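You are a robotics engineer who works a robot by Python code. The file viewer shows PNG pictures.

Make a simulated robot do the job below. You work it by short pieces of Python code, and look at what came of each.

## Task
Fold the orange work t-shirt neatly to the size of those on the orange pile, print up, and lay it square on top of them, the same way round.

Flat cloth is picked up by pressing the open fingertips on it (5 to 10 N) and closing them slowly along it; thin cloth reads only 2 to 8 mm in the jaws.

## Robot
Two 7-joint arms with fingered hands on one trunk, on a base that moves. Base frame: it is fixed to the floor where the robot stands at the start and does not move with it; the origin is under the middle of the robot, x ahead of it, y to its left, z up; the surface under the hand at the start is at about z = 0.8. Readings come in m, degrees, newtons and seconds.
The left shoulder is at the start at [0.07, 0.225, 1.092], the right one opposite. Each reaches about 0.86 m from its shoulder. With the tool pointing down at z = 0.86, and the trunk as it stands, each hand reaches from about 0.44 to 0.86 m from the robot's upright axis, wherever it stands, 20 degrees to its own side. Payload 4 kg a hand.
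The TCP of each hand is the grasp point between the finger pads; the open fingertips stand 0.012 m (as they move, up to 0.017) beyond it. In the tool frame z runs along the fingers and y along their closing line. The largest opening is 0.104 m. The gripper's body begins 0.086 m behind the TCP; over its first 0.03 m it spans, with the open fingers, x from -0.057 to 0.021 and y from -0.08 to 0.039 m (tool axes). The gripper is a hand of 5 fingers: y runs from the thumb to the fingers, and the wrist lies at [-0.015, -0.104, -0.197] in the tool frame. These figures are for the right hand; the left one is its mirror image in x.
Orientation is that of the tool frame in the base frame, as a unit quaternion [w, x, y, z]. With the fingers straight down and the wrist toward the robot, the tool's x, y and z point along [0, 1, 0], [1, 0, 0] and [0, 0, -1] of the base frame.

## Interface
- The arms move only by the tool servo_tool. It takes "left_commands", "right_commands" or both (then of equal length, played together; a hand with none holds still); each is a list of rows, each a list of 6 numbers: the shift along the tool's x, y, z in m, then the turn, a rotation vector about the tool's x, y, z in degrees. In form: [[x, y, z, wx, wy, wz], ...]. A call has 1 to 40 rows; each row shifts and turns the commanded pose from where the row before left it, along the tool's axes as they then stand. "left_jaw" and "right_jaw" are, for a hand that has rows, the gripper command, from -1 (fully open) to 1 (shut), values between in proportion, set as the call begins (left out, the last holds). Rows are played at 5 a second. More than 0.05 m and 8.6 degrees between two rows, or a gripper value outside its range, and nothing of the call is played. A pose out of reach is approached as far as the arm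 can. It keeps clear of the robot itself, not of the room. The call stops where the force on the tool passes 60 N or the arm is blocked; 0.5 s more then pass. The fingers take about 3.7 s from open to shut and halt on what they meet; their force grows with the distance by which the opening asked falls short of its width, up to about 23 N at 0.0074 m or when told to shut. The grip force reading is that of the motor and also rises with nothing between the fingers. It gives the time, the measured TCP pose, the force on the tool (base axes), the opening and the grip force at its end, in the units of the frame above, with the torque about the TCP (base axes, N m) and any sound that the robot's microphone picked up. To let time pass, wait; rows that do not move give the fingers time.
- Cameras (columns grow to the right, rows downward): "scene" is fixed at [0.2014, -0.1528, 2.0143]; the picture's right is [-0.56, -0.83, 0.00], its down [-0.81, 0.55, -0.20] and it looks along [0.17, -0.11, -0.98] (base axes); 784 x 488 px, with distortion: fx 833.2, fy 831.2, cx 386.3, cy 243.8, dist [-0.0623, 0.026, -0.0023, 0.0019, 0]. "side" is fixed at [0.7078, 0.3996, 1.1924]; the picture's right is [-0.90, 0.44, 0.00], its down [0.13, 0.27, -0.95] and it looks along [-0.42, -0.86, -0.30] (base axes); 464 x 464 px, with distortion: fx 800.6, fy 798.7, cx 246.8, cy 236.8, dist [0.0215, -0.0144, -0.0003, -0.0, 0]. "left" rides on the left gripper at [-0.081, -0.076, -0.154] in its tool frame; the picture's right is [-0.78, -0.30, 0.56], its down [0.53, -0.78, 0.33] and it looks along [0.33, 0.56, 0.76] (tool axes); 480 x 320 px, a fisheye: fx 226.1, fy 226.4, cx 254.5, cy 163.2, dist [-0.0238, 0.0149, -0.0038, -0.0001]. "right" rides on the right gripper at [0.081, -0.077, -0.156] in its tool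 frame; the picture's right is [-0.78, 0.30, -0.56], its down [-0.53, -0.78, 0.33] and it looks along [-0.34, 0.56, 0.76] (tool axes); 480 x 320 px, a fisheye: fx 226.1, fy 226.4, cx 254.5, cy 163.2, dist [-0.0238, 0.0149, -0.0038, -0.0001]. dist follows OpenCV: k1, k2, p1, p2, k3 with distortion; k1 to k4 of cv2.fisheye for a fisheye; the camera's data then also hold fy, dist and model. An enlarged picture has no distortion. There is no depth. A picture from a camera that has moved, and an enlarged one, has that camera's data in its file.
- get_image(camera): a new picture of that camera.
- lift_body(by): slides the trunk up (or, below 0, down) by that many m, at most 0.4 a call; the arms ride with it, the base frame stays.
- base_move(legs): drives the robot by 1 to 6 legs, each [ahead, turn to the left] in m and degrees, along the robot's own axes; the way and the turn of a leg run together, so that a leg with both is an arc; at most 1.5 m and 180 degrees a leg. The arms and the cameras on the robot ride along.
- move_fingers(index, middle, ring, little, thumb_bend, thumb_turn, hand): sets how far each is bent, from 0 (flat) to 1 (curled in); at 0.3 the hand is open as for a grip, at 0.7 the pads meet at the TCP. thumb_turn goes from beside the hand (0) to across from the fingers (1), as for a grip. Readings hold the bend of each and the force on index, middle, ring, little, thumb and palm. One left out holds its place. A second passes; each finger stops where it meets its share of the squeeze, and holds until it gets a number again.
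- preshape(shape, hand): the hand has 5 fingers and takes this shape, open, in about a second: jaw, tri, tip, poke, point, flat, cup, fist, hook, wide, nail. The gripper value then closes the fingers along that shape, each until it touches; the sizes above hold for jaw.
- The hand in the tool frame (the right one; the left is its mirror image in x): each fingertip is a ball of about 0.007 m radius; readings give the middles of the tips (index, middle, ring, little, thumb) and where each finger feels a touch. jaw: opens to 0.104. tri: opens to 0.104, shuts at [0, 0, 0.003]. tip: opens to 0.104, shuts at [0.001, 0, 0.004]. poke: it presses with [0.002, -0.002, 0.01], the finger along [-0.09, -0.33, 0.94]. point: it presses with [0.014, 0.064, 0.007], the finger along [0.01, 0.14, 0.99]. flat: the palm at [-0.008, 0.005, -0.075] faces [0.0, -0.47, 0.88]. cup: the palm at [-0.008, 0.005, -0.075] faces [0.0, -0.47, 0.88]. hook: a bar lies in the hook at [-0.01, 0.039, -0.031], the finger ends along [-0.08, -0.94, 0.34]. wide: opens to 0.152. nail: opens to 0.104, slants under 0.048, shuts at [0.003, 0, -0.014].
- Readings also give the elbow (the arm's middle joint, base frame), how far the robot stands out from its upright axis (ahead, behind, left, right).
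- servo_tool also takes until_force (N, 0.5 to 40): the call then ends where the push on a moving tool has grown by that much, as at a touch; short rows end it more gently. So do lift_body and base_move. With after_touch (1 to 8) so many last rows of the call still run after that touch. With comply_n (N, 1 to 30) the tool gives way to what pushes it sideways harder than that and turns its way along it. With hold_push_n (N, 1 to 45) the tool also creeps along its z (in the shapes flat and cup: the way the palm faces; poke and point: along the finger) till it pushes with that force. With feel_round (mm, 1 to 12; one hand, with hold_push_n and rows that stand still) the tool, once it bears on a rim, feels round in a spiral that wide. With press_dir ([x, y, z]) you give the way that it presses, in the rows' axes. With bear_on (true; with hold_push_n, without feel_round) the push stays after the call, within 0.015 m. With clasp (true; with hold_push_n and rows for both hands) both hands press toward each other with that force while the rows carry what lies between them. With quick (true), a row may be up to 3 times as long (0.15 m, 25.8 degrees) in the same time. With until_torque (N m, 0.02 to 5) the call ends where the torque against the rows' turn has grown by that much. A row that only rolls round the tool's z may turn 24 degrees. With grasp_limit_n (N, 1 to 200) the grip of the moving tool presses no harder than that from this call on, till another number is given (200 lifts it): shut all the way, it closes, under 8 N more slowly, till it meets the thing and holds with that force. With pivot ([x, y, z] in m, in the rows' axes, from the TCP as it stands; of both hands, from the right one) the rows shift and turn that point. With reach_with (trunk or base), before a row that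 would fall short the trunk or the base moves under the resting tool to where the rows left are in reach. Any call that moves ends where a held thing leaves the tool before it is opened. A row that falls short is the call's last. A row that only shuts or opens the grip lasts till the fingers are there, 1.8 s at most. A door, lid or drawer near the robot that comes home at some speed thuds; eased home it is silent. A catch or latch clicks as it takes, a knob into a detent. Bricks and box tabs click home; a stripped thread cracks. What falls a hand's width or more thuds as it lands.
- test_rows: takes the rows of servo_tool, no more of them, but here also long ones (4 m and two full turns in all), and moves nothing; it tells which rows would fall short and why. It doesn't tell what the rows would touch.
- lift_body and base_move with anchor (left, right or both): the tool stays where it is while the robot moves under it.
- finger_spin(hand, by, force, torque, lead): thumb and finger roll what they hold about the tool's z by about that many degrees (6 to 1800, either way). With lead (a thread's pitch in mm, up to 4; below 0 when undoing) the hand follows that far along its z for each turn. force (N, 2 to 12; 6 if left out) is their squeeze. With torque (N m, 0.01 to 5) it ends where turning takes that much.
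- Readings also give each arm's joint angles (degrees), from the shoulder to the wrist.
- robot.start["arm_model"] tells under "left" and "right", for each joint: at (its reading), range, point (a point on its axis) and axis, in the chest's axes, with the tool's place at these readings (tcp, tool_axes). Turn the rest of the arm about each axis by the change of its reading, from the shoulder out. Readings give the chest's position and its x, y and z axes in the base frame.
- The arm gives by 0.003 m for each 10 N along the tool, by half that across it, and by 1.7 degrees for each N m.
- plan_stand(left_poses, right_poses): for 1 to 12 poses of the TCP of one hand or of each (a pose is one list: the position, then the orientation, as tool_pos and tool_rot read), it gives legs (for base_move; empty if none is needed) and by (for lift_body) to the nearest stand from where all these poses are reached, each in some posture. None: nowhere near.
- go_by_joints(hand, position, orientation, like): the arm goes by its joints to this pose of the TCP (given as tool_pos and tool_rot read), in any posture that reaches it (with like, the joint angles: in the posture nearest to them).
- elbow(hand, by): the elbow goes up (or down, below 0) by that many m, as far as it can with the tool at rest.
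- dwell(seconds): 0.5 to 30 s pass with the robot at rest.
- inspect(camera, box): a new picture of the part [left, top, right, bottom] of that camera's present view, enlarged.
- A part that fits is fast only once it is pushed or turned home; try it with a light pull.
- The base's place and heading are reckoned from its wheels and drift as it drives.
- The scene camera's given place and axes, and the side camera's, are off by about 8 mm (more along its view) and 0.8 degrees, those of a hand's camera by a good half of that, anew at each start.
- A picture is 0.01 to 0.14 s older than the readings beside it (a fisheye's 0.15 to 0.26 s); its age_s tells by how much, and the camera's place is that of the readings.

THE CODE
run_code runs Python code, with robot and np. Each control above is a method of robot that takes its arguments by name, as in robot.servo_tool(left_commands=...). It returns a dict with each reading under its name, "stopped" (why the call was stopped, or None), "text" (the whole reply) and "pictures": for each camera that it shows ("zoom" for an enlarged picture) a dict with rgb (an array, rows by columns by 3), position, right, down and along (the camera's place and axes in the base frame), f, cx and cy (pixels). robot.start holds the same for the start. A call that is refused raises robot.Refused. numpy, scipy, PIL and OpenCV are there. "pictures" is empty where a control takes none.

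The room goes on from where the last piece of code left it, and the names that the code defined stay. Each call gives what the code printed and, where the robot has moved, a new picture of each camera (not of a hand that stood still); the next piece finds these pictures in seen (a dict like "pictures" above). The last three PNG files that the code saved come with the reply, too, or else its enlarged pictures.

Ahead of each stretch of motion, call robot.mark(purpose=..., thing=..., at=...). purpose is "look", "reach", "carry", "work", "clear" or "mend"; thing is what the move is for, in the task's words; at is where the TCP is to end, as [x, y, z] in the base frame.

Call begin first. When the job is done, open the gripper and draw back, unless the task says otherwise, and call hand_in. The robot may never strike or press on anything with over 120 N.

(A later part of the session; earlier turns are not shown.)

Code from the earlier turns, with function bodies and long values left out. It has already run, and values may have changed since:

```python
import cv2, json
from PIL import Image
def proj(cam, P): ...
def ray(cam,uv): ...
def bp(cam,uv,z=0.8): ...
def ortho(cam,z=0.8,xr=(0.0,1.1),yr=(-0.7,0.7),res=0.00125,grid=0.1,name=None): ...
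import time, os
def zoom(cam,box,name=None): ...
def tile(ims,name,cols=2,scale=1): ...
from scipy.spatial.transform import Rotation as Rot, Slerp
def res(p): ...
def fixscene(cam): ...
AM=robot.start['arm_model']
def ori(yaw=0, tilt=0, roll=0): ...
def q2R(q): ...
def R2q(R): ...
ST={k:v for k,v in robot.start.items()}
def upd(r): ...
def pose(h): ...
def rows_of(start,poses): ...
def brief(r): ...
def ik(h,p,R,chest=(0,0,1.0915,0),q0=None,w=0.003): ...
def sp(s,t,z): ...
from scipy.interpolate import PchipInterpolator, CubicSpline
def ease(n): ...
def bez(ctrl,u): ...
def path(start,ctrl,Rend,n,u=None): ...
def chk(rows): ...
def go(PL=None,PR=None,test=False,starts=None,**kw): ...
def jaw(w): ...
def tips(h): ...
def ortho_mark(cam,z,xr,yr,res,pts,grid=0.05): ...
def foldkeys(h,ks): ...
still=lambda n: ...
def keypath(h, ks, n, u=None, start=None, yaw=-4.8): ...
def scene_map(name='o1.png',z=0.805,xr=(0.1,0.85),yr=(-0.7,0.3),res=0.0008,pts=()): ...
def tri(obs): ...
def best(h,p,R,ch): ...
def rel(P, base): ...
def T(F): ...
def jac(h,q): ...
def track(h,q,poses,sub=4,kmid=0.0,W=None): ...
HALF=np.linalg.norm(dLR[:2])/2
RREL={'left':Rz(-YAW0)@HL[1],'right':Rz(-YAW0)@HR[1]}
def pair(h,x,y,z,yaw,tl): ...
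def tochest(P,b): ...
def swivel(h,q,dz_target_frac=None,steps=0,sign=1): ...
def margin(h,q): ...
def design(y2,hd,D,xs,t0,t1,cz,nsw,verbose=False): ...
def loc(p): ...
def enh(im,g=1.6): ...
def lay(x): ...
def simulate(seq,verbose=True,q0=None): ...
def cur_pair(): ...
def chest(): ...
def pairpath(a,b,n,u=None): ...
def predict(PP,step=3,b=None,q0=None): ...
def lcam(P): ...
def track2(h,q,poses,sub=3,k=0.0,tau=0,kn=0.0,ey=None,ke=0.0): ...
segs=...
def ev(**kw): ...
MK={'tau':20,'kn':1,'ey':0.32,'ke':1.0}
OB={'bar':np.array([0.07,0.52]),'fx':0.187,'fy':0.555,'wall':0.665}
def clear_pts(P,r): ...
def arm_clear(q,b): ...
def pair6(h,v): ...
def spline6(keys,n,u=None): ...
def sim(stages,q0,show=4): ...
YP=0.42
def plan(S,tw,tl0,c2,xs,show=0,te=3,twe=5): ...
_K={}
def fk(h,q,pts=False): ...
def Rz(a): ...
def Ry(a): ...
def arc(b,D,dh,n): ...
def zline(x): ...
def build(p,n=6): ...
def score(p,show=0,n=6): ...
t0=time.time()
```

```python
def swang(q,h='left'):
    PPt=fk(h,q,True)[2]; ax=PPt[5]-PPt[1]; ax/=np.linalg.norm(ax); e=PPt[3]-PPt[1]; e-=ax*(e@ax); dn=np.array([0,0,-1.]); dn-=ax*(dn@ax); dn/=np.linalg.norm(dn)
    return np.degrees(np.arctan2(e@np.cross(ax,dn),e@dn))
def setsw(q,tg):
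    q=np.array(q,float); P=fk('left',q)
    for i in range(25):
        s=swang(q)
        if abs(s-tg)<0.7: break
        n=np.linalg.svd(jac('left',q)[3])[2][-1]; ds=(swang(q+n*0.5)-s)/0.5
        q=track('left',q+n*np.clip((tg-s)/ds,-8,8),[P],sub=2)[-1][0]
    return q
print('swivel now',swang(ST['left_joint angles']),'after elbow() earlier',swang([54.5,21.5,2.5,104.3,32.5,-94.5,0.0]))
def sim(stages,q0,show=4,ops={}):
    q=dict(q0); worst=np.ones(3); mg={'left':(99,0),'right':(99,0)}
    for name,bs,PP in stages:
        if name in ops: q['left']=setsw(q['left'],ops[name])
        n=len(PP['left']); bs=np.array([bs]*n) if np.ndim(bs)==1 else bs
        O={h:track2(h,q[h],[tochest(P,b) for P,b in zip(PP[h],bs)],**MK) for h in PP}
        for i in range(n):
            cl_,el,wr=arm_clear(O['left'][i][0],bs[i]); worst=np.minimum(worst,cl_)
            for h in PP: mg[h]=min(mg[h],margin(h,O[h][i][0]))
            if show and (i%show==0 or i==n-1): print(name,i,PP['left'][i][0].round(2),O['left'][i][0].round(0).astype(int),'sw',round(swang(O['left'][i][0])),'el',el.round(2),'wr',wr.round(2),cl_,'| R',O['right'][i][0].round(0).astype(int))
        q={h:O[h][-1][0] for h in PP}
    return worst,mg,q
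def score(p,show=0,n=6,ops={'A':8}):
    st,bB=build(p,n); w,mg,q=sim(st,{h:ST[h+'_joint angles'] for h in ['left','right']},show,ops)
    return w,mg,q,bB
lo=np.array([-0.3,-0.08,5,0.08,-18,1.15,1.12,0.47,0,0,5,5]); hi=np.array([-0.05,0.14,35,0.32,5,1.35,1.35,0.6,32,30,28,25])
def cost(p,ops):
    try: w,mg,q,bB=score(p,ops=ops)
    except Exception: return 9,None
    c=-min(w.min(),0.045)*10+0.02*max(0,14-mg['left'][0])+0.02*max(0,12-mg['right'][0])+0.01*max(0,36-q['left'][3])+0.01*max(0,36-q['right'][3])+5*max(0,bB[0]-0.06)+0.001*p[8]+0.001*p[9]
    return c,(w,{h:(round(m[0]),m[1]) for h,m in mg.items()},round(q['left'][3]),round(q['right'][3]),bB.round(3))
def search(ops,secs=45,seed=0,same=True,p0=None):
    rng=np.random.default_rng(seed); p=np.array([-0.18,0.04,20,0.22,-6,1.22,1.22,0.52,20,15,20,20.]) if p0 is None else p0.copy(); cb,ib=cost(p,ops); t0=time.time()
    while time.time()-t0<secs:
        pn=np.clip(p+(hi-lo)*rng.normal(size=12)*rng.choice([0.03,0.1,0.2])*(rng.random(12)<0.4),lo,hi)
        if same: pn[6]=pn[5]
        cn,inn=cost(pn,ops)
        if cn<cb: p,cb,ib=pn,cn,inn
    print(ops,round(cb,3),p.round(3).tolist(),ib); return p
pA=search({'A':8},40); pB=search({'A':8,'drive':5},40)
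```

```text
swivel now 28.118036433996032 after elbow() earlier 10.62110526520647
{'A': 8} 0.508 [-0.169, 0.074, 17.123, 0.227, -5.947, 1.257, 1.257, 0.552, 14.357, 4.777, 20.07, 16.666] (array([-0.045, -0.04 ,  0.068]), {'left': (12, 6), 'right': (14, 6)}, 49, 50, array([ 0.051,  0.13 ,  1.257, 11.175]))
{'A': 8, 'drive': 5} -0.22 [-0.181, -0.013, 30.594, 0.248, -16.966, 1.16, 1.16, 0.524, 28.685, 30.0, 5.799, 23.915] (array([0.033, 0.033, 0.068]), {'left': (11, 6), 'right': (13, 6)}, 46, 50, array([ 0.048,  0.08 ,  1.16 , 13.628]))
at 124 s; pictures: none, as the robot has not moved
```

```python
_=score(pB,show=2,n=8,ops={'A':8,'drive':5})
pC=search({'drive':8},35,p0=pB); pD=search({'A':10,'drive':10},35,p0=pB); pE=search({'A':-15},35,p0=pB)
```

```text
retract 0 [0.35 0.23 1.21] [  41   13  -32  106   -2 -103   47] sw 29 el [0.06 0.41 1.19] wr [0.21 0.22 1.38] [0.048 0.096 0.206] | R [ 76  27 -73  74  73 -51   4]
retract 2 [0.36 0.23 1.21] [  45   15  -31  105    3 -104   46] sw 31 el [0.08 0.41 1.18] wr [0.22 0.23 1.38] [0.041 0.088 0.198] | R [ 78  28 -73  78  69 -54  13]
retract 4 [0.38 0.24 1.21] [  50   17  -30  102    9 -103   42] sw 33 el [0.09 0.42 1.18] wr [0.24 0.25 1.39] [0.033 0.078 0.188] | R [ 81  28 -74  83  62 -59  27]
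retract 6 [0.4  0.25 1.21] [ 55  18 -28  97  16 -99  37] sw 33 el [0.11 0.43 1.18] wr [0.27 0.27 1.39] [0.031 0.07  0.18 ] | R [ 84  27 -74  88  55 -67  43]
retract 8 [0.43 0.26 1.21] [ 61  19 -27  90  21 -96  31] sw 33 el [0.12 0.43 1.18] wr [0.3  0.29 1.39] [0.03  0.069 0.179] | R [ 88  23 -75  90  51 -78  57]
retract 10 [0.45 0.26 1.21] [ 66  18 -26  82  26 -93  24] sw 32 el [0.14 0.43 1.18] wr [0.32 0.3  1.39] [0.036 0.073 0.183] | R [ 92  18 -75  89  49 -88  67]
retract 12 [0.47 0.26 1.21] [ 72  17 -26  75  29 -92  18] sw 31 el [0.15 0.42 1.18] wr [0.34 0.31 1.39] [0.043 0.08  0.19 ] | R [ 95  13 -74  86  50 -96  74]
retract 14 [0.48 0.26 1.21] [ 76  17 -26  69  31 -91  15] sw 30 el [0.15 0.42 1.18] wr [0.35 0.31 1.39] [0.05  0.085 0.195] | R [  99   10  -74   83   51 -100   76]
retract 15 [0.48 0.26 1.22] [ 78  16 -26  67  32 -92  15] sw 30 el [0.15 0.42 1.18] wr [0.36 0.31 1.39] [0.052 0.087 0.197] | R [ 101    9  -75   82   53 -100   76]
A 0 [0.35 0.53 1.14] [ 76   6 -10  65  15 -94   5] sw 11 el [0.03 0.41 1.1 ] wr [0.23 0.49 1.32] [0.031 0.03  0.091] | R [101  10 -76  81  53 -98  76]
A 2 [0.42 0.53 1.11] [ 81   4 -16  46  17 -80   7] sw 17 el [0.04 0.4  1.13] wr [0.29 0.49 1.29] [0.049 0.053 0.091] | R [ 98  12 -78  73  52 -90  70]
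A 4 [0.48 0.53 1.07] [ 87  -3 -18  20  15 -55   6] sw 18 el [0.06 0.36 1.16] wr [0.34 0.48 1.23] [0.083 0.083 0.091] | R [ 94  13 -83  67  44 -79  67]
A 6 [0.52 0.53 1.04] [ 84  -5 -20  15  11 -37  11] sw 19 el [0.07 0.35 1.15] wr [0.35 0.47 1.17] [0.098 0.101 0.091] | R [ 91  13 -88  67  32 -72  72]
A 7 [0.52 0.53 1.03] [ 83  -5 -21  15  11 -35  12] sw 20 el [0.07 0.35 1.14] wr [0.35 0.46 1.16] [0.099 0.103 0.091] | R [ 91  13 -89  67  30 -71  74]
drive 0 [0.52 0.53 1.03] [ 66  -4  -6  51  -2 -53   8] sw 4 el [0.08 0.36 1.04] wr [0.35 0.46 1.16] [0.096 0.101 0.093] | R [ 91  14 -89  74  30 -75  76]
drive 2 [0.52 0.53 1.03] [ 54   7 -12  78   3 -68  14] sw 13 el [0.11 0.41 0.98] wr [0.35 0.46 1.16] [0.053 0.082 0.091] | R [ 91  12 -90  85  29 -83  81]
drive 4 [0.52 0.53 1.03] [ 43  16 -10 100   6 -79  18] sw 18 el [0.14 0.45 0.94] wr [0.35 0.46 1.16] [0.033 0.054 0.091] | R [ 91   9 -90  95  29 -90  85]
drive 6 [0.52 0.53 1.03] [ 33  22  -3 118   8 -88  20] sw 20 el [0.17 0.48 0.92] wr [0.35 0.46 1.16] [0.039 0.027 0.091] | R [ 91   4 -89 103  29 -98  89]
drive 7 [0.52 0.53 1.03] [ 28  25   1 126  10 -92  20] sw 21 el [0.18 0.49 0.9 ] wr [0.35 0.46 1.16] [0.048 0.016 0.091] | R [  91    1  -90  106   30 -101   91]
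B 0 [0.53 0.53 1.03] [ 28  24   1 124  11 -90  20] sw 21 el [0.18 0.49 0.9 ] wr [0.36 0.47 1.16] [0.048 0.017 0.091] | R [ 91   2 -91 105  30 -99  92]
B 2 [0.58 0.53 0.98] [ 30  23  -2 110  16 -81  15] sw 21 el [0.2  0.48 0.91] wr [0.42 0.49 1.12] [0.059 0.022 0.091] | R [ 88   5 -93  96  31 -87  89]
B 4 [0.66 0.53 0.92] [ 41  21  -8  83  25 -72   2] sw 21 el [0.25 0.48 0.94] wr [0.52 0.53 1.09] [0.083 0.045 0.091] | R [ 83   5 -93  77  36 -70  78]
B 6 [0.72 0.53 0.88] [ 56  17 -13  52  32 -65 -12] sw 20 el [0.31 0.47 1.  ] wr [0.6  0.55 1.07] [0.105 0.086 0.071] | R [ 78   0 -87  55  44 -59  62]
B 7 [0.73 0.53 0.88] [ 59  16 -13  46  33 -64 -15] sw 20 el [0.32 0.46 1.01] wr [0.61 0.55 1.07] [0.109 0.093 0.068] | R [ 80  -1 -91  50  49 -56  60]
{'drive': 8} -0.159 [-0.17, -0.046, 30.383, 0.239, -16.523, 1.151, 1.151, 0.518, 32.0, 26.672, 6.773, 25.0] (array([0.027, 0.027, 0.068]), {'left': (11, 6), 'right': (13, 6)}, 38, 39, array([ 0.05 ,  0.043,  1.151, 13.86 ]))
{'A': 10, 'drive': 10} -0.151 [-0.176, -0.029, 30.22, 0.242, -18.0, 1.17, 1.17, 0.521, 24.604, 30.0, 6.928, 25.0] (array([0.025, 0.025, 0.068]), {'left': (12, 6), 'right': (14, 2)}, 44, 39, array([ 0.049,  0.058,  1.17 , 12.22 ]))
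{'A': -15} -0.302 [-0.183, -0.014, 32.773, 0.239, -18.0, 1.15, 1.15, 0.509, 32.0, 20.914, 5.111, 25.0] (array([0.041, 0.041, 0.068]), {'left': (11, 6), 'right': (12, 6)}, 38, 49, array([ 0.035,  0.081,  1.15 , 14.773]))
at 124 s; pictures: none, as the robot has not moved
```

```python
NM=['xa','ya','ha','D1','D','dh','c','xs','tw0','tws','tl0','tls','off']
lo=np.array([-0.35,-0.12,5,0.0,0.0,-20,1.14,0.47,0,0,0,0,0]); hi=np.array([-0.05,0.14,35,0.15,0.3,5,1.35,0.62,22,22,28,25,0.07])
def build(p,n=6):
    xa,ya,ha,D1,D,dh,cA,xs,tw0,tws,tl0,tls,off=p
    b0=chest(); c_,y_=cur_pair(); bA=np.array([xa,ya,cA,ha])
    relc=Rz(-ha)@np.array([0.34-xa,YP-off-ya,0]); cw=Rz(b0[3])@relc+b0[:3]
    b0b=b0.copy(); b0b[2]=cA+0.085
    st=[('retract',np.linspace(b0,b0b,2*n),spline6([[*c_,y_,7,0],[cw[0],cw[1],1.215,b0[3]-ha,tl0,tw0]],2*n)[0])]
    dv=np.array([np.cos(np.radians(ha)),np.sin(np.radians(ha)),0,0]); us=np.linspace(0,1,3)
    st.append(('sweep',np.array([bA+dv*D1*u for u in us]),{h:[pair6(h,[0.34+dv[0]*D1*u,YP-off+dv[1]*D1*u,1.13,0,tl0,tw0]) for u in us] for h in ['left','right']}))
    bA=bA+dv*D1; x1,y1=0.34+dv[0]*D1,YP-off+dv[1]*D1; xm=max(0.45,x1+0.02); xs=max(xs,xm+0.01)
    st.append(('A',bA,spline6([[x1,y1,1.13,0,tl0,tw0],[xm,YP,zline(xm),0,(tl0+tls)/2,(tw0+tws)/2],[xs,YP,zline(xs),0,tls,tws]],n)[0]))
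    bs=arc(bA,D,dh,n); P_={h:[st[-1][2][h][-1]]*n for h in ['left','right']}
    st.append(('drive',bs,P_)); bB=bs[-1].copy()
    st.append(('B',bB,spline6([[xs,YP,zline(xs),0,tls,tws],[0.68,YP,0.905,0,min(8,tls),min(tws,10)],[0.73,YP,0.877,0,2,3]],n)[0]))
    return st,bB
def sim(stages,q0,show=4,ops={}):
    q=dict(q0); worst=np.ones(3); mg={'left':(99,0),'right':(99,0)}; j4=99
    for name,bs,PP in stages:
        if name in ops: q['left']=setsw(q['left'],ops[name])
        n=len(PP['left']); bs=np.array([bs]*n) if np.ndim(bs)==1 else bs
        O={h:track2(h,q[h],[tochest(P,b) for P,b in zip(PP[h],bs)],**MK) for h in PP}
        for i in range(n):
            cl_,el,wr=arm_clear(O['left'][i][0],bs[i])
            if name!='retract': worst=np.minimum(worst,cl_)
            for h in PP: mg[h]=min(mg[h],margin(h,O[h][i][0])); j4=min(j4,O[h][i][0][3])
            if show and (i%show==0 or i==n-1): print(name,i,PP['left'][i][0].round(2),O['left'][i][0].round(0).astype(int),'sw',round(swang(O['left'][i][0])),'el',el.round(2),'wr',wr.round(2),cl_,'| R',O['right'][i][0].round(0).astype(int))
        q={h:O[h][-1][0] for h in PP}
    q['j4']=j4
    return worst,mg,q
def cost(p,ops):
    try: w,mg,q,bB=score(p,ops=ops)
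    except Exception as e: return 9,None
    c=-min(w.min(),0.06)*10+0.02*max(0,12-mg['left'][0])+0.02*max(0,12-mg['right'][0])+0.01*max(0,34-q['j4'])+5*max(0,bB[0]-0.07)+0.001*p[8]+0.001*p[9]
    return c,(w,{h:(round(m[0]),m[1]) for h,m in mg.items()},round(q['j4']),bB.round(3))
def search(ops,secs,p0,seed=0,fix={}):
    rng=np.random.default_rng(seed); p=np.array(p0,float)
    for k,v in fix.items(): p[NM.index(k)]=v
    cb,ib=cost(p,ops); t0=time.time()
    while time.time()-t0<secs:
        pn=np.clip(p+(hi-lo)*rng.normal(size=13)*rng.choice([0.02,0.06,0.15])*(rng.random(13)<0.35),lo,hi)
        for k,v in fix.items(): pn[NM.index(k)]=v
        cn,inn=cost(pn,ops)
        if cn<cb: p,cb,ib=pn,cn,inn
    print(ops,round(cb,3),dict(zip(NM,p.round(3).tolist())),ib); return p
p0=[-0.2,-0.02,25,0.1,0.16,-10,1.18,0.56,15,15,15,15,0.05]
p1=search({'drive':10},60,p0); p2=search({'sweep':10},60,p0); p3=search({'sweep':10,'drive':10},60,p0)
```

```text
{'drive': 10} -0.423 {'xa': -0.17, 'ya': -0.109, 'ha': 27.619, 'D1': 0.082, 'D': 0.187, 'dh': -10.793, 'c': 1.14, 'xs': 0.52, 'tw0': 21.635, 'tws': 18.618, 'tl0': 1.678, 'tls': 11.179, 'off': 0.069} (array([0.051, 0.051, 0.068]), {'left': (11, 6), 'right': (13, 2)}, 34, array([ 0.076, -0.   ,  1.14 , 16.826]))
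{'sweep': 10} -0.558 {'xa': -0.168, 'ya': -0.083, 'ha': 24.879, 'D1': 0.119, 'D': 0.139, 'dh': -9.06, 'c': 1.167, 'xs': 0.612, 'tw0': 20.431, 'tws': 21.085, 'tl0': 21.308, 'tls': 20.863, 'off': 0.07} (array([0.06 , 0.06 , 0.068]), {'left': (12, 6), 'right': (12, 6)}, 35, array([7.0000e-02, 1.5000e-02, 1.1670e+00, 1.5819e+01]))
{'sweep': 10, 'drive': 10} -0.544 {'xa': -0.181, 'ya': -0.071, 'ha': 23.202, 'D1': 0.135, 'D': 0.138, 'dh': -7.911, 'c': 1.228, 'xs': 0.553, 'tw0': 21.244, 'tws': 13.655, 'tl0': 14.512, 'tls': 16.262, 'off': 0.063} (array([0.06 , 0.06 , 0.068]), {'left': (12, 6), 'right': (13, 2)}, 34, array([ 0.074,  0.028,  1.228, 15.29 ]))
at 124 s; pictures: none, as the robot has not moved
```

```python
lo[1]=-0.2; hi[0]=0.1; hi[3]=0.17; lo[6]=1.16
def cost(p,ops):
    try: w,mg,q,bB=score(p,ops=ops)
    except Exception as e: return 9,None
    c=-min(w.min(),0.055)*10+0.02*max(0,12-mg['left'][0])+0.02*max(0,12-mg['right'][0])+0.01*max(0,36-q['j4'])+5*max(0,bB[0]-0.10)+0.003*p[8]+0.003*p[9]+0.5*p[12]
    return c,(w,{h:(round(m[0]),m[1]) for h,m in mg.items()},round(q['j4']),bB.round(3).tolist())
pp=[-0.06,-0.04,18,0.15,0.0,0,1.22,0.56,20,15,15,15,0.05]
p4=search({'sweep':10},50,pp,fix={'D':0,'dh':0}); p5=search({'sweep':10},50,p2,fix={'D1':0}); p6=search({'sweep':10},50,p2); p7=search({},50,p2)
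```

```text
{'sweep': 10} -0.352 {'xa': -0.064, 'ya': -0.043, 'ha': 15.716, 'D1': 0.17, 'D': 0.0, 'dh': 0.0, 'c': 1.242, 'xs': 0.578, 'tw0': 22.0, 'tws': 0.0, 'tl0': 17.02, 'tls': 17.565, 'off': 0.051} (array([0.055, 0.061, 0.062]), {'left': (11, 6), 'right': (7, 6)}, 36, [0.1, 0.003, 1.242, 15.716])
{'sweep': 10} -0.095 {'xa': -0.049, 'ya': -0.089, 'ha': 26.069, 'D1': 0.0, 'D': 0.164, 'dh': -8.875, 'c': 1.162, 'xs': 0.59, 'tw0': 22.0, 'tws': 21.925, 'tl0': 17.734, 'tls': 18.253, 'off': 0.07} (array([0.055, 0.05 , 0.068]), {'left': (11, 6), 'right': (2, 6)}, 35, [0.103, -0.029, 1.162, 17.194])
{'sweep': 10} -0.474 {'xa': -0.184, 'ya': -0.101, 'ha': 23.8, 'D1': 0.159, 'D': 0.147, 'dh': -5.178, 'c': 1.191, 'xs': 0.592, 'tw0': 14.283, 'tws': 0.0, 'tl0': 10.96, 'tls': 21.831, 'off': 0.066} (array([0.061, 0.055, 0.062]), {'left': (12, 6), 'right': (20, 6)}, 42, [0.099, 0.016, 1.191, 18.622])
{} -0.321 {'xa': -0.137, 'ya': -0.158, 'ha': 27.152, 'D1': 0.129, 'D': 0.155, 'dh': -7.204, 'c': 1.16, 'xs': 0.591, 'tw0': 20.197, 'tws': 10.243, 'tl0': 5.657, 'tls': 22.621, 'off': 0.068} (array([0.06 , 0.055, 0.068]), {'left': (12, 6), 'right': (12, 2)}, 36, [0.12, -0.037, 1.16, 19.947])
at 124 s; pictures: none, as the robot has not moved
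```

```python
NM=['xa','ya','ha','cB','D','dh','unused','xs','tw0','tws','tl0','tls','off']
lo=np.array([-0.2,-0.2,5,1.14,0.0,-15,0,0.47,0,0,0,0,0]); hi=np.array([0.05,0.1,30,1.42,0.3,5,1,0.62,22,22,28,25,0.06])
def build(p,n=6):
    xa,ya,ha,cB,D,dh,_,xs,tw0,tws,tl0,tls,off=p
    b0=chest(); c_,y_=cur_pair(); bA=np.array([xa,ya,b0[2],ha])
    cw=Rz(ha-b0[3])@(c_-b0[:3])+bA[:3]; yw_=y_+ha-b0[3]
    st=[('approach',bA,spline6([[*cw,yw_,7,0],[0.39,0.25,1.215,yw_*0.35,tl0,tw0*0.5],[0.335,YP-off,1.19,0,tl0,tw0]],2*n)[0])]
    st.append(('A',bA,spline6([[0.335,YP-off,1.19,0,tl0,tw0],[0.35,YP-off*0.8,1.14,0,tl0,tw0],[0.44,YP,1.095,0,(tl0+tls)/2,(tw0+tws)/2],[xs,YP,zline(xs),0,tls,tws]],n+2)[0]))
    P_={h:[st[-1][2][h][-1]]*n for h in ['left','right']}
    b2=bA.copy(); b2[2]=cB; st.append(('trunk',np.linspace(bA,b2,n),P_))
    bs=arc(b2,D,dh,n); st.append(('drive',bs,P_)); bB=bs[-1].copy()
    st.append(('B',bB,spline6([[xs,YP,zline(xs),0,tls,tws],[0.68,YP,0.905,0,min(8,tls),min(tws,10)],[0.73,YP,0.877,0,2,3]],n)[0]))
    return st,bB
pp=[-0.07,-0.05,18,1.2,0.17,0,0,0.53,20,10,17,17,0.05]
q1=search({'A':10},50,pp); q2=search({},50,pp); q3=search({'drive':10},50,pp); q4=search({'A':10,'drive':10},50,pp)
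```

```text
{'A': 10} -0.164 {'xa': -0.076, 'ya': -0.06, 'ha': 21.583, 'cB': 1.188, 'D': 0.18, 'dh': -3.543, 'unused': 0.368, 'xs': 0.483, 'tw0': 22.0, 'tws': 0.0, 'tl0': 14.976, 'tls': 10.737, 'off': 0.059} (array([0.03 , 0.031, 0.062]), {'left': (12, 6), 'right': (10, 6)}, 36, [0.094, 0.001, 1.188, 18.04])
{} 0.127 {'xa': -0.05, 'ya': -0.049, 'ha': 20.737, 'cB': 1.177, 'D': 0.145, 'dh': 3.234, 'unused': 0.277, 'xs': 0.513, 'tw0': 13.259, 'tws': 17.381, 'tl0': 3.729, 'tls': 12.058, 'off': 0.06} (array([0.009, 0.009, 0.074]), {'left': (11, 6), 'right': (10, 2)}, 32, [0.084, 0.006, 1.177, 23.971])
{'drive': 10} -0.172 {'xa': -0.06, 'ya': -0.071, 'ha': 24.506, 'cB': 1.171, 'D': 0.171, 'dh': -5.68, 'unused': 0.444, 'xs': 0.503, 'tw0': 22.0, 'tws': 6.102, 'tl0': 2.665, 'tls': 14.524, 'off': 0.059} (array([0.031, 0.033, 0.068]), {'left': (12, 6), 'right': (11, 2)}, 36, [0.098, -0.008, 1.171, 18.827])
{'A': 10, 'drive': 10} -0.168 {'xa': -0.074, 'ya': -0.059, 'ha': 21.995, 'cB': 1.194, 'D': 0.18, 'dh': -3.652, 'unused': 0.352, 'xs': 0.488, 'tw0': 22.0, 'tws': 0.0, 'tl0': 12.181, 'tls': 10.737, 'off': 0.06} (array([0.029, 0.032, 0.062]), {'left': (12, 6), 'right': (11, 6)}, 37, [0.096, 0.004, 1.194, 18.344])
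at 124 s; pictures: none, as the robot has not moved
```

```python
NM=['xa','ya','ha','c','D1','D2','dh','x1','x2','tw0','tl0','tls','off']
lo=np.array([-0.3,-0.2,10,1.14,0.05,0.05,-12,0.44,0.55,0,0,0,0]); hi=np.array([-0.05,0.1,32,1.3,0.2,0.2,0,0.52,0.65,22,25,22,0.06])
def build(p,n=5):
    xa,ya,ha,cA,D1,D2,dh,x1,x2,tw0,tl0,tls,off=p
    b0=chest(); c_,y_=cur_pair(); bA=np.array([xa,ya,cA,ha])
    relc=Rz(-ha)@np.array([0.33-xa,YP-off-ya,0]); cw=Rz(b0[3])@relc+b0[:3]
    b0b=b0.copy(); b0b[2]=cA
    P1=spline6([[*c_,y_,7,0],[cw[0],cw[1],1.22,b0[3]-ha,tl0,tw0]],2*n)[0]
    st=[('retract',b0,P1),('retract',np.linspace(b0,b0b,n),{h:[P1[h][-1]]*n for h in P1})]
    hold=lambda:{h:[st[-1][2][h][-1]]*n for h in ['left','right']}
    st.append(('A',bA,spline6([[0.33,YP-off,1.22,0,tl0,tw0],[0.345,YP-off*0.9,1.15,0,tl0,tw0],[0.40,YP-off*0.3,1.118,0,tl0,tw0*0.8],[x1,YP,zline(x1),0,tls,tw0*0.5]],n+2)[0]))
    bs=arc(bA,D1,0,n); st.append(('drive1',bs,hold()))
    st.append(('B',bs[-1],spline6([[x1,YP,zline(x1),0,tls,tw0*0.5],[x2,YP,zline(x2),0,tls,0]],n)[0]))
    bs=arc(bs[-1],D2,dh,n); st.append(('drive2',bs,hold()))
    st.append(('C',bs[-1],spline6([[x2,YP,zline(x2),0,tls,0],[0.73,YP,0.877,0,1,0]],n)[0]))
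    return st,bs[-1]
def score(p,show=0,n=5,ops={'A':10}):
    st,bB=build(p,n); w,mg,q=sim(st,{h:ST[h+'_joint angles'] for h in ['left','right']},show,ops)
    return w,mg,q,bB
def cost(p,ops):
    try: w,mg,q,bB=score(p,ops=ops)
    except Exception as e: return 9,None
    c=-min(w.min(),0.05)*10+0.02*max(0,12-mg['left'][0])+0.02*max(0,12-mg['right'][0])+0.01*max(0,36-q['j4'])+5*max(0,bB[0]-0.10)+0.003*p[9]+1.0*p[12]
    return c,(w,{h:(round(m[0]),m[1]) for h,m in mg.items()},round(q['j4']),bB.round(3).tolist())
pS=search({'A':11},70,[-0.19,-0.10,24,1.2,0.15,0.16,-6,0.47,0.6,14,12,18,0.05])
_=score(pS,show=2,ops={'A':11})
```

```text
{'A': 11} -0.236 {'xa': -0.175, 'ya': -0.069, 'ha': 22.671, 'c': 1.214, 'D1': 0.138, 'D2': 0.152, 'dh': -5.648, 'x1': 0.473, 'x2': 0.564, 'tw0': 21.843, 'tl0': 12.29, 'tls': 19.095, 'off': 0.028} (array([0.034, 0.033, 0.062]), {'left': (12, 6), 'right': (12, 2)}, 40, [0.095, 0.036, 1.214, 17.022])
retract 0 [0.35 0.23 1.21] [  41   14  -31  107   -1 -103   47] sw 30 el [0.06 0.41 1.19] wr [0.22 0.22 1.38] [0.045 0.092 0.202] | R [ 76  27 -73  75  72 -50   6]
retract 2 [0.37 0.27 1.21] [ 41  20 -28 106   6 -96  43] sw 32 el [0.06 0.45 1.2 ] wr [0.23 0.27 1.38] [0.009 0.056 0.166] | R [ 76  26 -76  82  57 -53  28]
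retract 4 [0.4  0.32 1.21] [ 40  27 -22 102  17 -86  32] sw 34 el [0.05 0.49 1.21] wr [0.26 0.34 1.38] [-0.029  0.014  0.124] | R [ 77  18 -78  88  39 -66  55]
retract 6 [0.43 0.37 1.22] [ 41  33 -17  95  28 -76  20] sw 36 el [0.05 0.52 1.22] wr [0.29 0.41 1.38] [-0.043 -0.015  0.095] | R [ 78   6 -82  86  30 -81  74]
retract 8 [0.45 0.4  1.22] [ 42  35 -16  89  36 -71  11] sw 36 el [0.05 0.53 1.23] wr [0.31 0.44 1.38] [-0.049 -0.028  0.082] | R [ 84  -3 -89  80  33 -88  87]
retract 9 [0.45 0.4  1.22] [ 43  35 -15  88  37 -70  10] sw 36 el [0.05 0.53 1.23] wr [0.31 0.45 1.38] [-0.048 -0.029  0.081] | R [ 84  -5 -89  79  33 -89  88]
retract 0 [0.45 0.4  1.22] [ 43  35 -15  88  37 -70  10] sw 36 el [0.05 0.53 1.23] wr [0.31 0.45 1.38] [-0.048 -0.029  0.081] | R [ 84  -5 -89  79  33 -89  88]
retract 2 [0.45 0.4  1.22] [ 56  35 -16  87  40 -82  10] sw 33 el [0.09 0.53 1.18] wr [0.31 0.45 1.38] [-0.046 -0.024  0.086] | R [ 93  -5 -81  78  40 -94  81]
retract 4 [0.45 0.4  1.22] [ 72  33 -18  80  41 -91   9] sw 29 el [0.12 0.51 1.15] wr [0.31 0.45 1.38] [-0.036 -0.009  0.101] | R [103  -8 -75  70  47 -97  73]
A 0 [0.33 0.5  1.21] [ 67  23  -3  82  27 -97  -1] sw 12 el [0.02 0.39 1.11] wr [0.18 0.47 1.37] [0.036 0.037 0.119] | R [102  -7 -76  71  47 -96  75]
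A 2 [0.36 0.51 1.14] [ 61  21  -3  79  26 -88  -3] sw 13 el [0.01 0.38 1.08] wr [0.21 0.48 1.3 ] [0.041 0.033 0.112] | R [ 96  -6 -81  71  43 -90  77]
A 4 [0.44 0.53 1.09] [ 68  17  -5  52  31 -69 -17] sw 11 el [0.04 0.37 1.12] wr [0.28 0.52 1.25] [0.057 0.038 0.093] | R [ 92 -10 -85  52  39 -75  70]
A 6 [0.47 0.53 1.07] [ 71  15  -4  40  35 -58 -27] sw 9 el [0.05 0.36 1.13] wr [0.3  0.53 1.22] [0.065 0.045 0.091] | R [ 90 -11 -88  46  35 -68  70]
drive1 0 [0.47 0.53 1.07] [ 64  17  -4  54  35 -63 -22] sw 11 el [0.06 0.38 1.09] wr [0.3  0.53 1.22] [0.06  0.042 0.091] | R [ 90  -7 -89  57  34 -74  75]
drive1 2 [0.47 0.53 1.07] [ 53  20  -2  74  35 -72 -15] sw 13 el [0.08 0.4  1.04] wr [0.3  0.53 1.22] [0.05  0.037 0.091] | R [ 91  -3 -89  73  33 -84  82]
drive1 4 [0.47 0.53 1.07] [ 45  22   1  90  36 -78 -10] sw 15 el [0.09 0.42 1.01] wr [0.3  0.53 1.22] [0.034 0.034 0.091] | R [ 91   0 -89  86  33 -93  87]
B 0 [0.48 0.53 1.07] [ 45  22   0  87  37 -77 -12] sw 15 el [0.1  0.42 1.01] wr [0.31 0.53 1.21] [0.036 0.035 0.091] | R [ 90   0 -90  85  33 -91  87]
B 2 [0.53 0.53 1.03] [ 50  19  -2  71  42 -68 -24] sw 14 el [0.12 0.41 1.03] wr [0.36 0.55 1.17] [0.052 0.048 0.073] | R [ 87   1 -93  77  30 -82  85]
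B 4 [0.56 0.53 1.  ] [ 54  17  -3  58  45 -63 -33] sw 13 el [0.14 0.41 1.05] wr [0.4  0.56 1.15] [0.066 0.06  0.062] | R [ 85   1 -94  71  28 -76  84]
drive2 0 [0.56 0.53 1.  ] [ 47  20  -2  70  45 -67 -28] sw 15 el [0.15 0.42 1.02] wr [0.4  0.56 1.15] [0.059 0.053 0.062] | R [ 85   2 -94  78  28 -80  87]
drive2 2 [0.56 0.53 1.  ] [ 35  25   4  90  47 -72 -21] sw 18 el [0.16 0.45 0.98] wr [0.4  0.56 1.15] [0.051 0.044 0.062] | R [ 84   1 -95  89  27 -88  91]
drive2 4 [0.56 0.53 1.  ] [ 22  29  12 105  50 -77 -17] sw 21 el [0.17 0.46 0.95] wr [0.4  0.56 1.15] [0.051 0.034 0.062] | R [ 84  -2 -95  98  26 -97  96]
C 0 [0.58 0.53 0.99] [ 25  28   9 102  48 -76 -17] sw 21 el [0.18 0.46 0.96] wr [0.42 0.56 1.14] [0.062 0.04  0.062] | R [ 83  -1 -95  95  27 -93  95]
C 2 [0.67 0.53 0.92] [ 40  22  -4  73  40 -70 -21] sw 20 el [0.27 0.45 0.99] wr [0.54 0.56 1.1 ] [0.125 0.078 0.062] | R [ 75   2 -91  75  31 -73  81]
C 4 [0.73 0.53 0.88] [ 55  16  -9  43  37 -62 -28] sw 17 el [0.33 0.43 1.05] wr [0.62 0.56 1.07] [0.154 0.13  0.062] | R [ 73  -2 -89  53  40 -59  69]
at 124 s; pictures: none, as the robot has not moved
```

```python
def zl_(x): return zline(x)
p_=[-0.18,-0.09,24,1.21,0.14,0.16,-6,0.475,0.58,22,12,17,0.04]
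print(cost(np.array(p_),{'A':11}))
S1=np.array([-0.18,-0.09,24.0]); b=chest(); dv=S1[:2]-b[:2]; hd=np.degrees(np.arctan2(dv[1],dv[0])); print(hd,np.linalg.norm(dv))
robot.mark(purpose='mend',thing='folded orange work t-shirt to the orange pile, from a stand clear of the door bar',at=[0.33,0.49,1.22])
r=upd(robot.base_move(legs=[[0.0,float(hd-b[3])],[float(np.linalg.norm(dv)),0.0]])); brief(r)
```

```text
(np.float64(122.47266575200456), (array([-0.049, -0.052, -0.321]), {'left': (-5776, 5), 'right': (7, 2)}, -294, [0.097, 0.024, 1.21, 18.0]))
-70.51737061121362 0.261152924548051
t 128.3 stopped None
left [0.1637, -0.6071, 1.2039] yaw,tilt,roll [-49.7   9.   -2.2] F [0.4, 0.2, 0.4] w 0.0025 gf 22.9 [0.0, 0.1, 0.1, 0.0, 0.0, 0.0] q [40.6, 12.2, -30.6, 106.6, -2.7, -103.4, 46.5] elb [0.189, -0.265, 1.187]
right [0.0024, -0.7574, 1.2037] yaw,tilt,roll [-28.9   8.6   1.2] F [0.6, -1.5, -0.9] w 0.0025 gf 23.1 [0.0, 0.1, 0.1, 0.0, 0.0, 0.1] q [75.9, 27.1, -72.5, 73.4, 73.8, -50.9, 2.8] elb [-0.392, -0.55, 1.354]
base [-0.18, -0.0852, -70.1] chest [-0.1773, -0.0895, 1.4221]
at 128 s; pictures: scene, right, left, side
```

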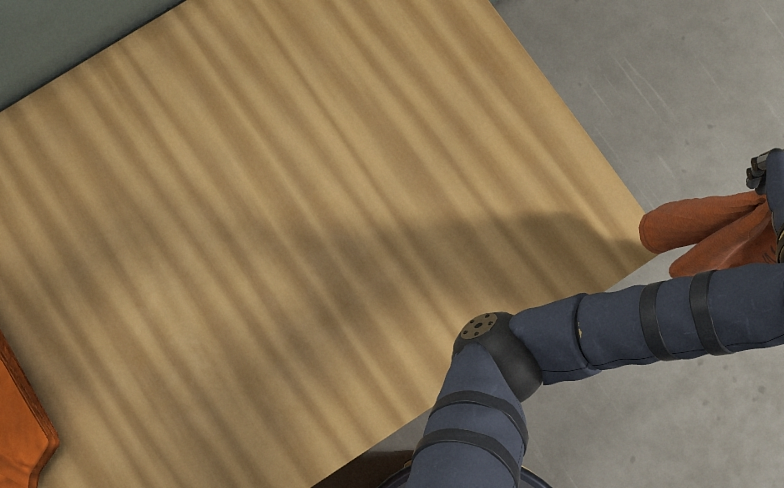

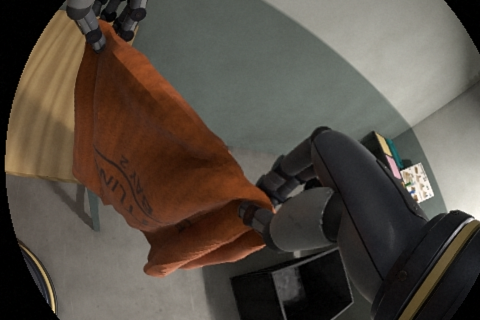

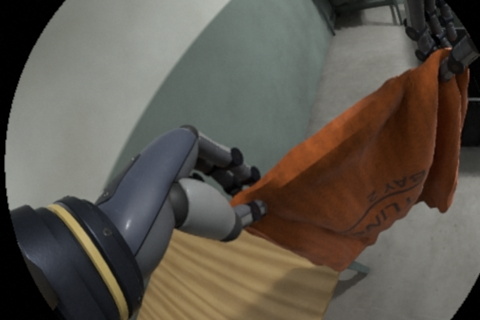

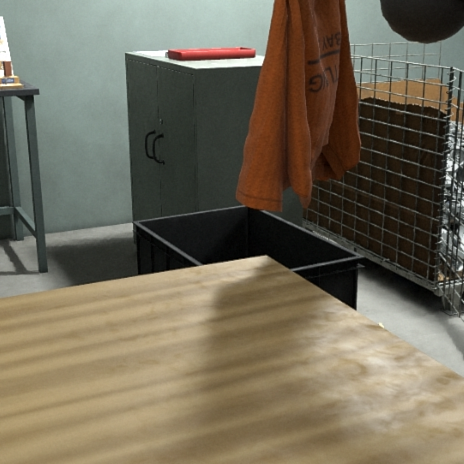

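```python
a=zoom('side',[180,0,400,230]); Image.fromarray(cv2.resize(enh(a['rgb'],1.3),None,fx=2,fy=2,interpolation=cv2.INTER_CUBIC)).save('z1.png')
def search(ops,secs,p0,seed=0,fix={}):
    rng=np.random.default_rng(seed); p=np.array(p0,float)
    for k,v in fix.items(): p[NM.index(k)]=v
    cb,ib=cost(p,ops); t0=time.time()
    while time.time()-t0<secs:
        pn=np.clip(p+(hi-lo)*rng.normal(size=13)*rng.choice([0.02,0.06,0.15])*(rng.random(13)<0.35),lo,hi)
        for k,v in fix.items(): pn[NM.index(k)]=v
        cn,inn=cost(pn,ops)
        if cn<cb: p,cb,ib=pn,cn,inn
    print(ops,round(cb,3),dict(zip(NM,p.round(3).tolist())),ib); return p
b=chest()
pS=search({'A':11},60,[b[0],b[1],23,1.21,0.14,0.15,-5,0.455,0.56,22,12,19,0.04],fix={'xa':b[0],'ya':b[1],'off':0.04})
_=score(pS,show=2,ops={'A':11})
```

```text
{'A': 11} -0.187 {'xa': -0.177, 'ya': -0.09, 'ha': 24.8, 'c': 1.217, 'D1': 0.146, 'D2': 0.153, 'dh': -6.47, 'x1': 0.46, 'x2': 0.587, 'tw0': 22.0, 'tl0': 10.566, 'tls': 22.0, 'off': 0.04} (array([0.041, 0.03 , 0.062]), {'left': (12, 6), 'right': (12, 2)}, 36, [0.098, 0.028, 1.217, 18.33])
retract 0 [ 0.17 -0.61  1.2 ] [  41   14  -31  107   -1 -103   47] sw 29 el [ 0.2  -0.27  1.19] wr [ 0.1  -0.49  1.38] [0.534 0.582 0.692] | R [ 76  27 -73  75  72 -50   6]
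retract 2 [ 0.21 -0.61  1.21] [ 41  19 -28 105   6 -96  42] sw 32 el [ 0.23 -0.25  1.2 ] wr [ 0.15 -0.49  1.38] [0.534 0.582 0.692] | R [ 76  26 -76  82  57 -53  28]
retract 4 [ 0.27 -0.62  1.21] [ 42  26 -23 100  17 -85  31] sw 34 el [ 0.26 -0.23  1.21] wr [ 0.22 -0.49  1.38] [0.534 0.582 0.692] | R [ 77  19 -78  87  40 -66  55]
retract 6 [ 0.32 -0.64  1.22] [ 44  30 -19  91  29 -76  18] sw 35 el [ 0.28 -0.23  1.23] wr [ 0.29 -0.49  1.39] [0.534 0.582 0.692] | R [ 79   7 -81  85  32 -81  74]
retract 8 [ 0.35 -0.64  1.22] [ 47  32 -18  84  36 -71   9] sw 35 el [ 0.29 -0.23  1.24] wr [ 0.33 -0.5   1.39] [0.534 0.582 0.692] | R [ 84  -2 -88  79  34 -87  86]
retract 9 [ 0.36 -0.64  1.22] [ 47  32 -18  83  37 -71   8] sw 35 el [ 0.29 -0.23  1.24] wr [ 0.34 -0.5   1.39] [0.534 0.582 0.692] | R [ 84  -3 -88  78  34 -88  87]
retract 0 [ 0.36 -0.64  1.22] [ 47  32 -18  83  37 -71   8] sw 35 el [ 0.29 -0.23  1.24] wr [ 0.34 -0.5   1.39] [0.534 0.582 0.692] | R [ 84  -3 -88  78  34 -88  87]
retract 2 [ 0.36 -0.64  1.22] [ 60  32 -18  82  39 -82   8] sw 32 el [ 0.3  -0.26  1.19] wr [ 0.34 -0.5   1.39] [0.534 0.582 0.692] | R [ 93  -4 -81  76  41 -94  81]
retract 4 [ 0.36 -0.64  1.22] [ 75  30 -20  75  40 -91   7] sw 28 el [ 0.3  -0.29  1.16] wr [ 0.34 -0.5   1.39] [0.534 0.582 0.692] | R [103  -6 -74  69  47 -97  73]
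A 0 [0.33 0.49 1.21] [ 70  20  -5  76  26 -96  -2] sw 12 el [0.02 0.37 1.13] wr [0.19 0.46 1.37] [0.05  0.048 0.131] | R [102  -6 -76  70  47 -97  74]
A 2 [0.36 0.5  1.14] [ 64  19  -5  72  26 -86  -4] sw 13 el [0.01 0.36 1.1 ] wr [0.21 0.47 1.31] [0.053 0.042 0.122] | R [ 96  -5 -81  69  44 -90  76]
A 4 [0.43 0.53 1.1 ] [ 73  15  -5  43  31 -66 -21] sw 9 el [0.04 0.35 1.14] wr [0.27 0.51 1.26] [0.063 0.04  0.095] | R [ 92 -10 -85  49  39 -75  70]
A 6 [0.46 0.53 1.08] [ 72  14  -3  36  38 -55 -32] sw 7 el [0.04 0.35 1.14] wr [0.28 0.52 1.22] [0.065 0.038 0.091] | R [ 90 -11 -90  46  32 -70  73]
drive1 0 [0.46 0.53 1.08] [ 64  16  -3  52  38 -61 -25] sw 10 el [0.05 0.36 1.1 ] wr [0.28 0.52 1.22] [0.06  0.036 0.091] | R [ 91  -7 -90  57  32 -76  77]
drive1 2 [0.46 0.53 1.08] [ 53  20  -1  74  37 -69 -18] sw 13 el [0.06 0.39 1.05] wr [0.28 0.52 1.22] [0.051 0.033 0.091] | R [ 91  -3 -90  74  31 -87  84]
drive1 4 [0.46 0.53 1.08] [ 44  22   1  90  38 -76 -12] sw 15 el [0.08 0.41 1.01] wr [0.28 0.52 1.22] [0.041 0.03  0.091] | R [ 91  -1 -90  88  31 -96  90]
B 0 [0.47 0.53 1.07] [ 45  21   1  87  39 -74 -14] sw 14 el [0.08 0.41 1.01] wr [0.3  0.53 1.21] [0.045 0.032 0.091] | R [ 90   0 -91  86  30 -94  89]
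B 2 [0.54 0.53 1.02] [ 51  17  -3  65  44 -62 -29] sw 13 el [0.12 0.4  1.03] wr [0.37 0.55 1.15] [0.066 0.056 0.074] | R [ 86   2 -95  76  26 -81  88]
B 4 [0.59 0.53 0.98] [ 59  13  -4  43  50 -54 -43] sw 11 el [0.15 0.39 1.07] wr [0.41 0.56 1.12] [0.086 0.074 0.062] | R [ 83   2 -97  66  25 -72  86]
drive2 0 [0.59 0.53 0.98] [ 50  17  -4  60  49 -58 -35] sw 15 el [0.15 0.41 1.03] wr [0.41 0.56 1.12] [0.073 0.065 0.062] | R [ 83   2 -97  73  24 -77  89]
drive2 2 [0.59 0.53 0.98] [ 36  23   0  82  49 -64 -26] sw 19 el [0.16 0.43 0.98] wr [0.41 0.56 1.12] [0.059 0.053 0.062] | R [ 82   1 -98  85  23 -86  93]
drive2 4 [0.59 0.53 0.98] [ 23  28   8  99  51 -67 -20] sw 23 el [0.17 0.45 0.96] wr [0.41 0.56 1.12] [0.052 0.04  0.062] | R [ 82  -1 -98  94  22 -94  97]
C 0 [0.6  0.53 0.97] [ 25  28   5  96  49 -68 -20] sw 23 el [0.18 0.46 0.96] wr [0.43 0.56 1.12] [0.063 0.047 0.062] | R [ 78   0 -95  92  19 -92  92]
C 2 [0.68 0.53 0.91] [ 42  22  -7  68  42 -66 -23] sw 21 el [0.27 0.45 1.  ] wr [0.54 0.56 1.09] [0.128 0.082 0.062] | R [ 74   2 -91  73  29 -72  82]
C 4 [0.73 0.53 0.88] [ 57  15 -12  38  39 -60 -30] sw 19 el [0.33 0.43 1.06] wr [0.62 0.56 1.07] [0.159 0.134 0.062] | R [ 73  -1 -89  53  39 -59  70]
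at 131 s; pictures: z1.png
```

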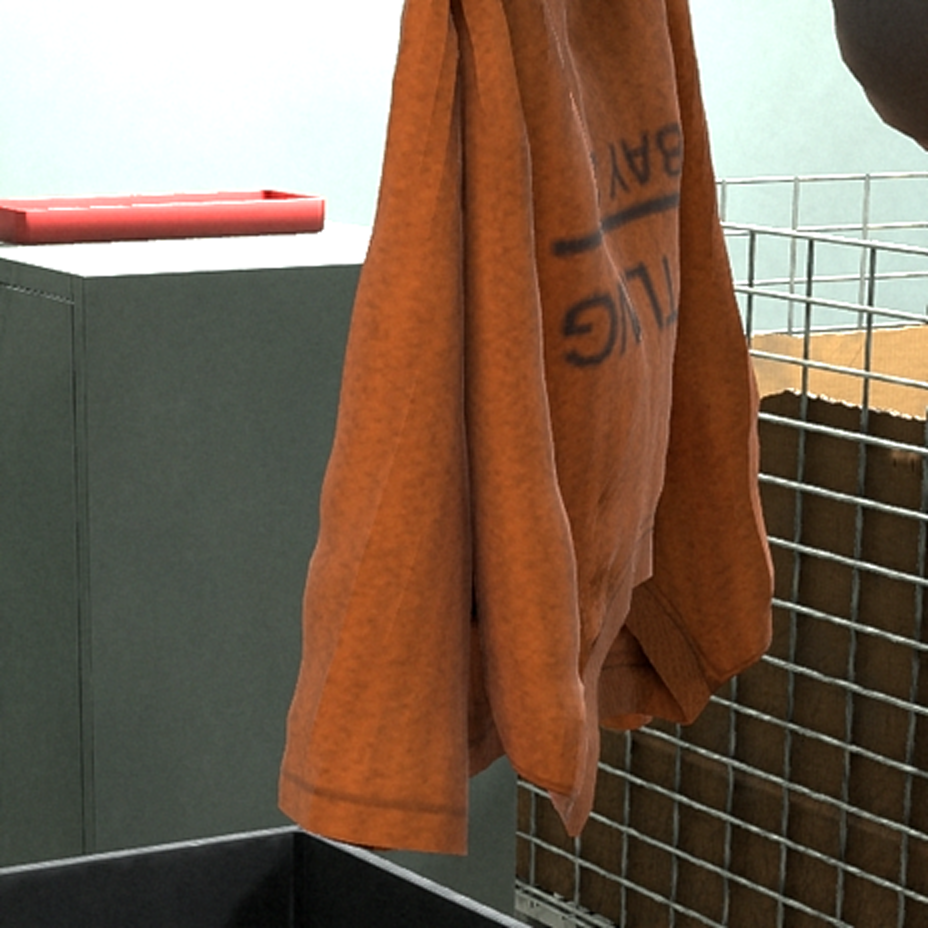

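```python
for n,uv,P_ in [('hem L',(467,852),pose('left')[0]+0.03*np.array([0.73,0.68,0])),('collar L',(575,835),pose('left')[0]-0.055*np.array([0.73,0.68,0])-0.02*np.array([0.68,-0.73,0]))]:
    dd=ray(a,[np.array(uv)/2])[0]; o=a['position']; t=np.linalg.norm((P_-o)[:2])/np.linalg.norm(dd[:2]); print(n,(o+dd*t).round(3),'below TCP',round(pose('left')[0][2]-(o+dd*t)[2],3))
HA=24.8; OFF=0.04; TW=22; TL0=11
robot.mark(purpose='carry',thing='folded orange work t-shirt to the front of the orange pile',at=[0.33,0.49,1.22])
r=upd(robot.base_move(legs=[[0.0,45.0]])); brief(r)
b=chest(); c_,y_=cur_pair()
relc=Rz(-HA)@np.array([0.33-b[0],YP-OFF-b[1],0]); cw=Rz(b[3])@relc+b[:3]
PP,_=spline6([[*c_,y_,7,0],[cw[0],cw[1],1.222,b[3]-HA,TL0,TW]],18)
t=T(PP); print([l[:250] for l in t.split('\n') if 'fingertips' not in l])
if 'every row' in t and not r['stopped']:
    r=go(PP['left'],PP['right'])
    if not r['stopped']:
        r=upd(robot.lift_body(by=-0.2,anchor='both')); brief(r); print('swivel',swang(ST['left_joint angles']))
```

```text
hem L [ 0.157 -0.571  0.882] below TCP 0.321
collar L [ 0.085 -0.615  0.869] below TCP 0.335
t 134.0 stopped None
left [0.4304, -0.2008, 1.2058] yaw,tilt,roll [-3.9  9.2 -2.3] F [0.8, 0.8, -0.6] w 0.0025 gf 22.8 [0.0, 0.0, 0.0, 0.1, 0.0, 0.1] q [40.5, 12.2, -30.5, 106.6, -2.7, -103.3, 46.4] elb [0.206, 0.055, 1.187]
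right [0.4266, -0.4214, 1.2057] yaw,tilt,roll [17.   8.9  1.1] F [0.8, 0.0, -0.4] w 0.0025 gf 23.1 [0.0, 0.0, 0.1, 0.0, 0.1, 0.0] q [75.8, 27.0, -72.4, 73.3, 73.6, -50.8, 2.9] elb [0.007, -0.56, 1.354]
base [-0.182, -0.0861, -24.3] chest [-0.1794, -0.0858, 1.4221]
['every row is in reach']
t 138.3 stopped None
left [0.5888, -0.0918, 1.2217] yaw,tilt,roll [-29.3  13.2  -1.9] F [-1.3, -0.8, -0.3] w 0.0025 gf 23.3 [0.1, 0.0, 0.1, 0.1, 0.0, 0.1] q [46.2, 29.7, -14.8, 83.7, 34.3, -72.5, 6.2] elb [0.245, 0.146, 1.236]
right [0.4251, -0.2349, 1.2218] yaw,tilt,roll [-30.5  12.9  -0.4] F [0.8, -1.4, -1.6] w 0.0025 gf 23.2 [0.1, 0.0, 0.0, 0.0, 0.0, 0.1] q [80.1, -2.9, -83.2, 78.4, 28.9, -90.9, 83.7] elb [0.103, -0.418, 1.368]
base [-0.182, -0.0861, -24.3] chest [-0.1787, -0.0844, 1.4219]
t 141.8 stopped None
left [0.5895, -0.092, 1.2223] yaw,tilt,roll [-29.3  13.2  -1.9] F [-0.8, 0.1, -0.1] w 0.0025 gf 22.7 [0.0, 0.1, 0.0, 0.0, 0.0, 0.0] q [73.4, 28.2, -17.6, 75.6, 37.6, -91.4, 6.0] elb [0.3, 0.112, 1.157]
right [0.4248, -0.2352, 1.223] yaw,tilt,roll [-30.4  12.7  -0.4] F [0.6, -1.1, -1.0] w 0.0025 gf 22.7 [0.0, 0.0, 0.0, 0.0, 0.1, 0.0] q [98.9, -6.8, -69.6, 70.1, 41.3, -100.2, 70.3] elb [0.108, -0.397, 1.28]
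base [-0.182, -0.0861, -24.3] chest [-0.1786, -0.0844, 1.2226]
swivel 26.152972210468477
at 142 s; pictures: scene, right, left, side
```

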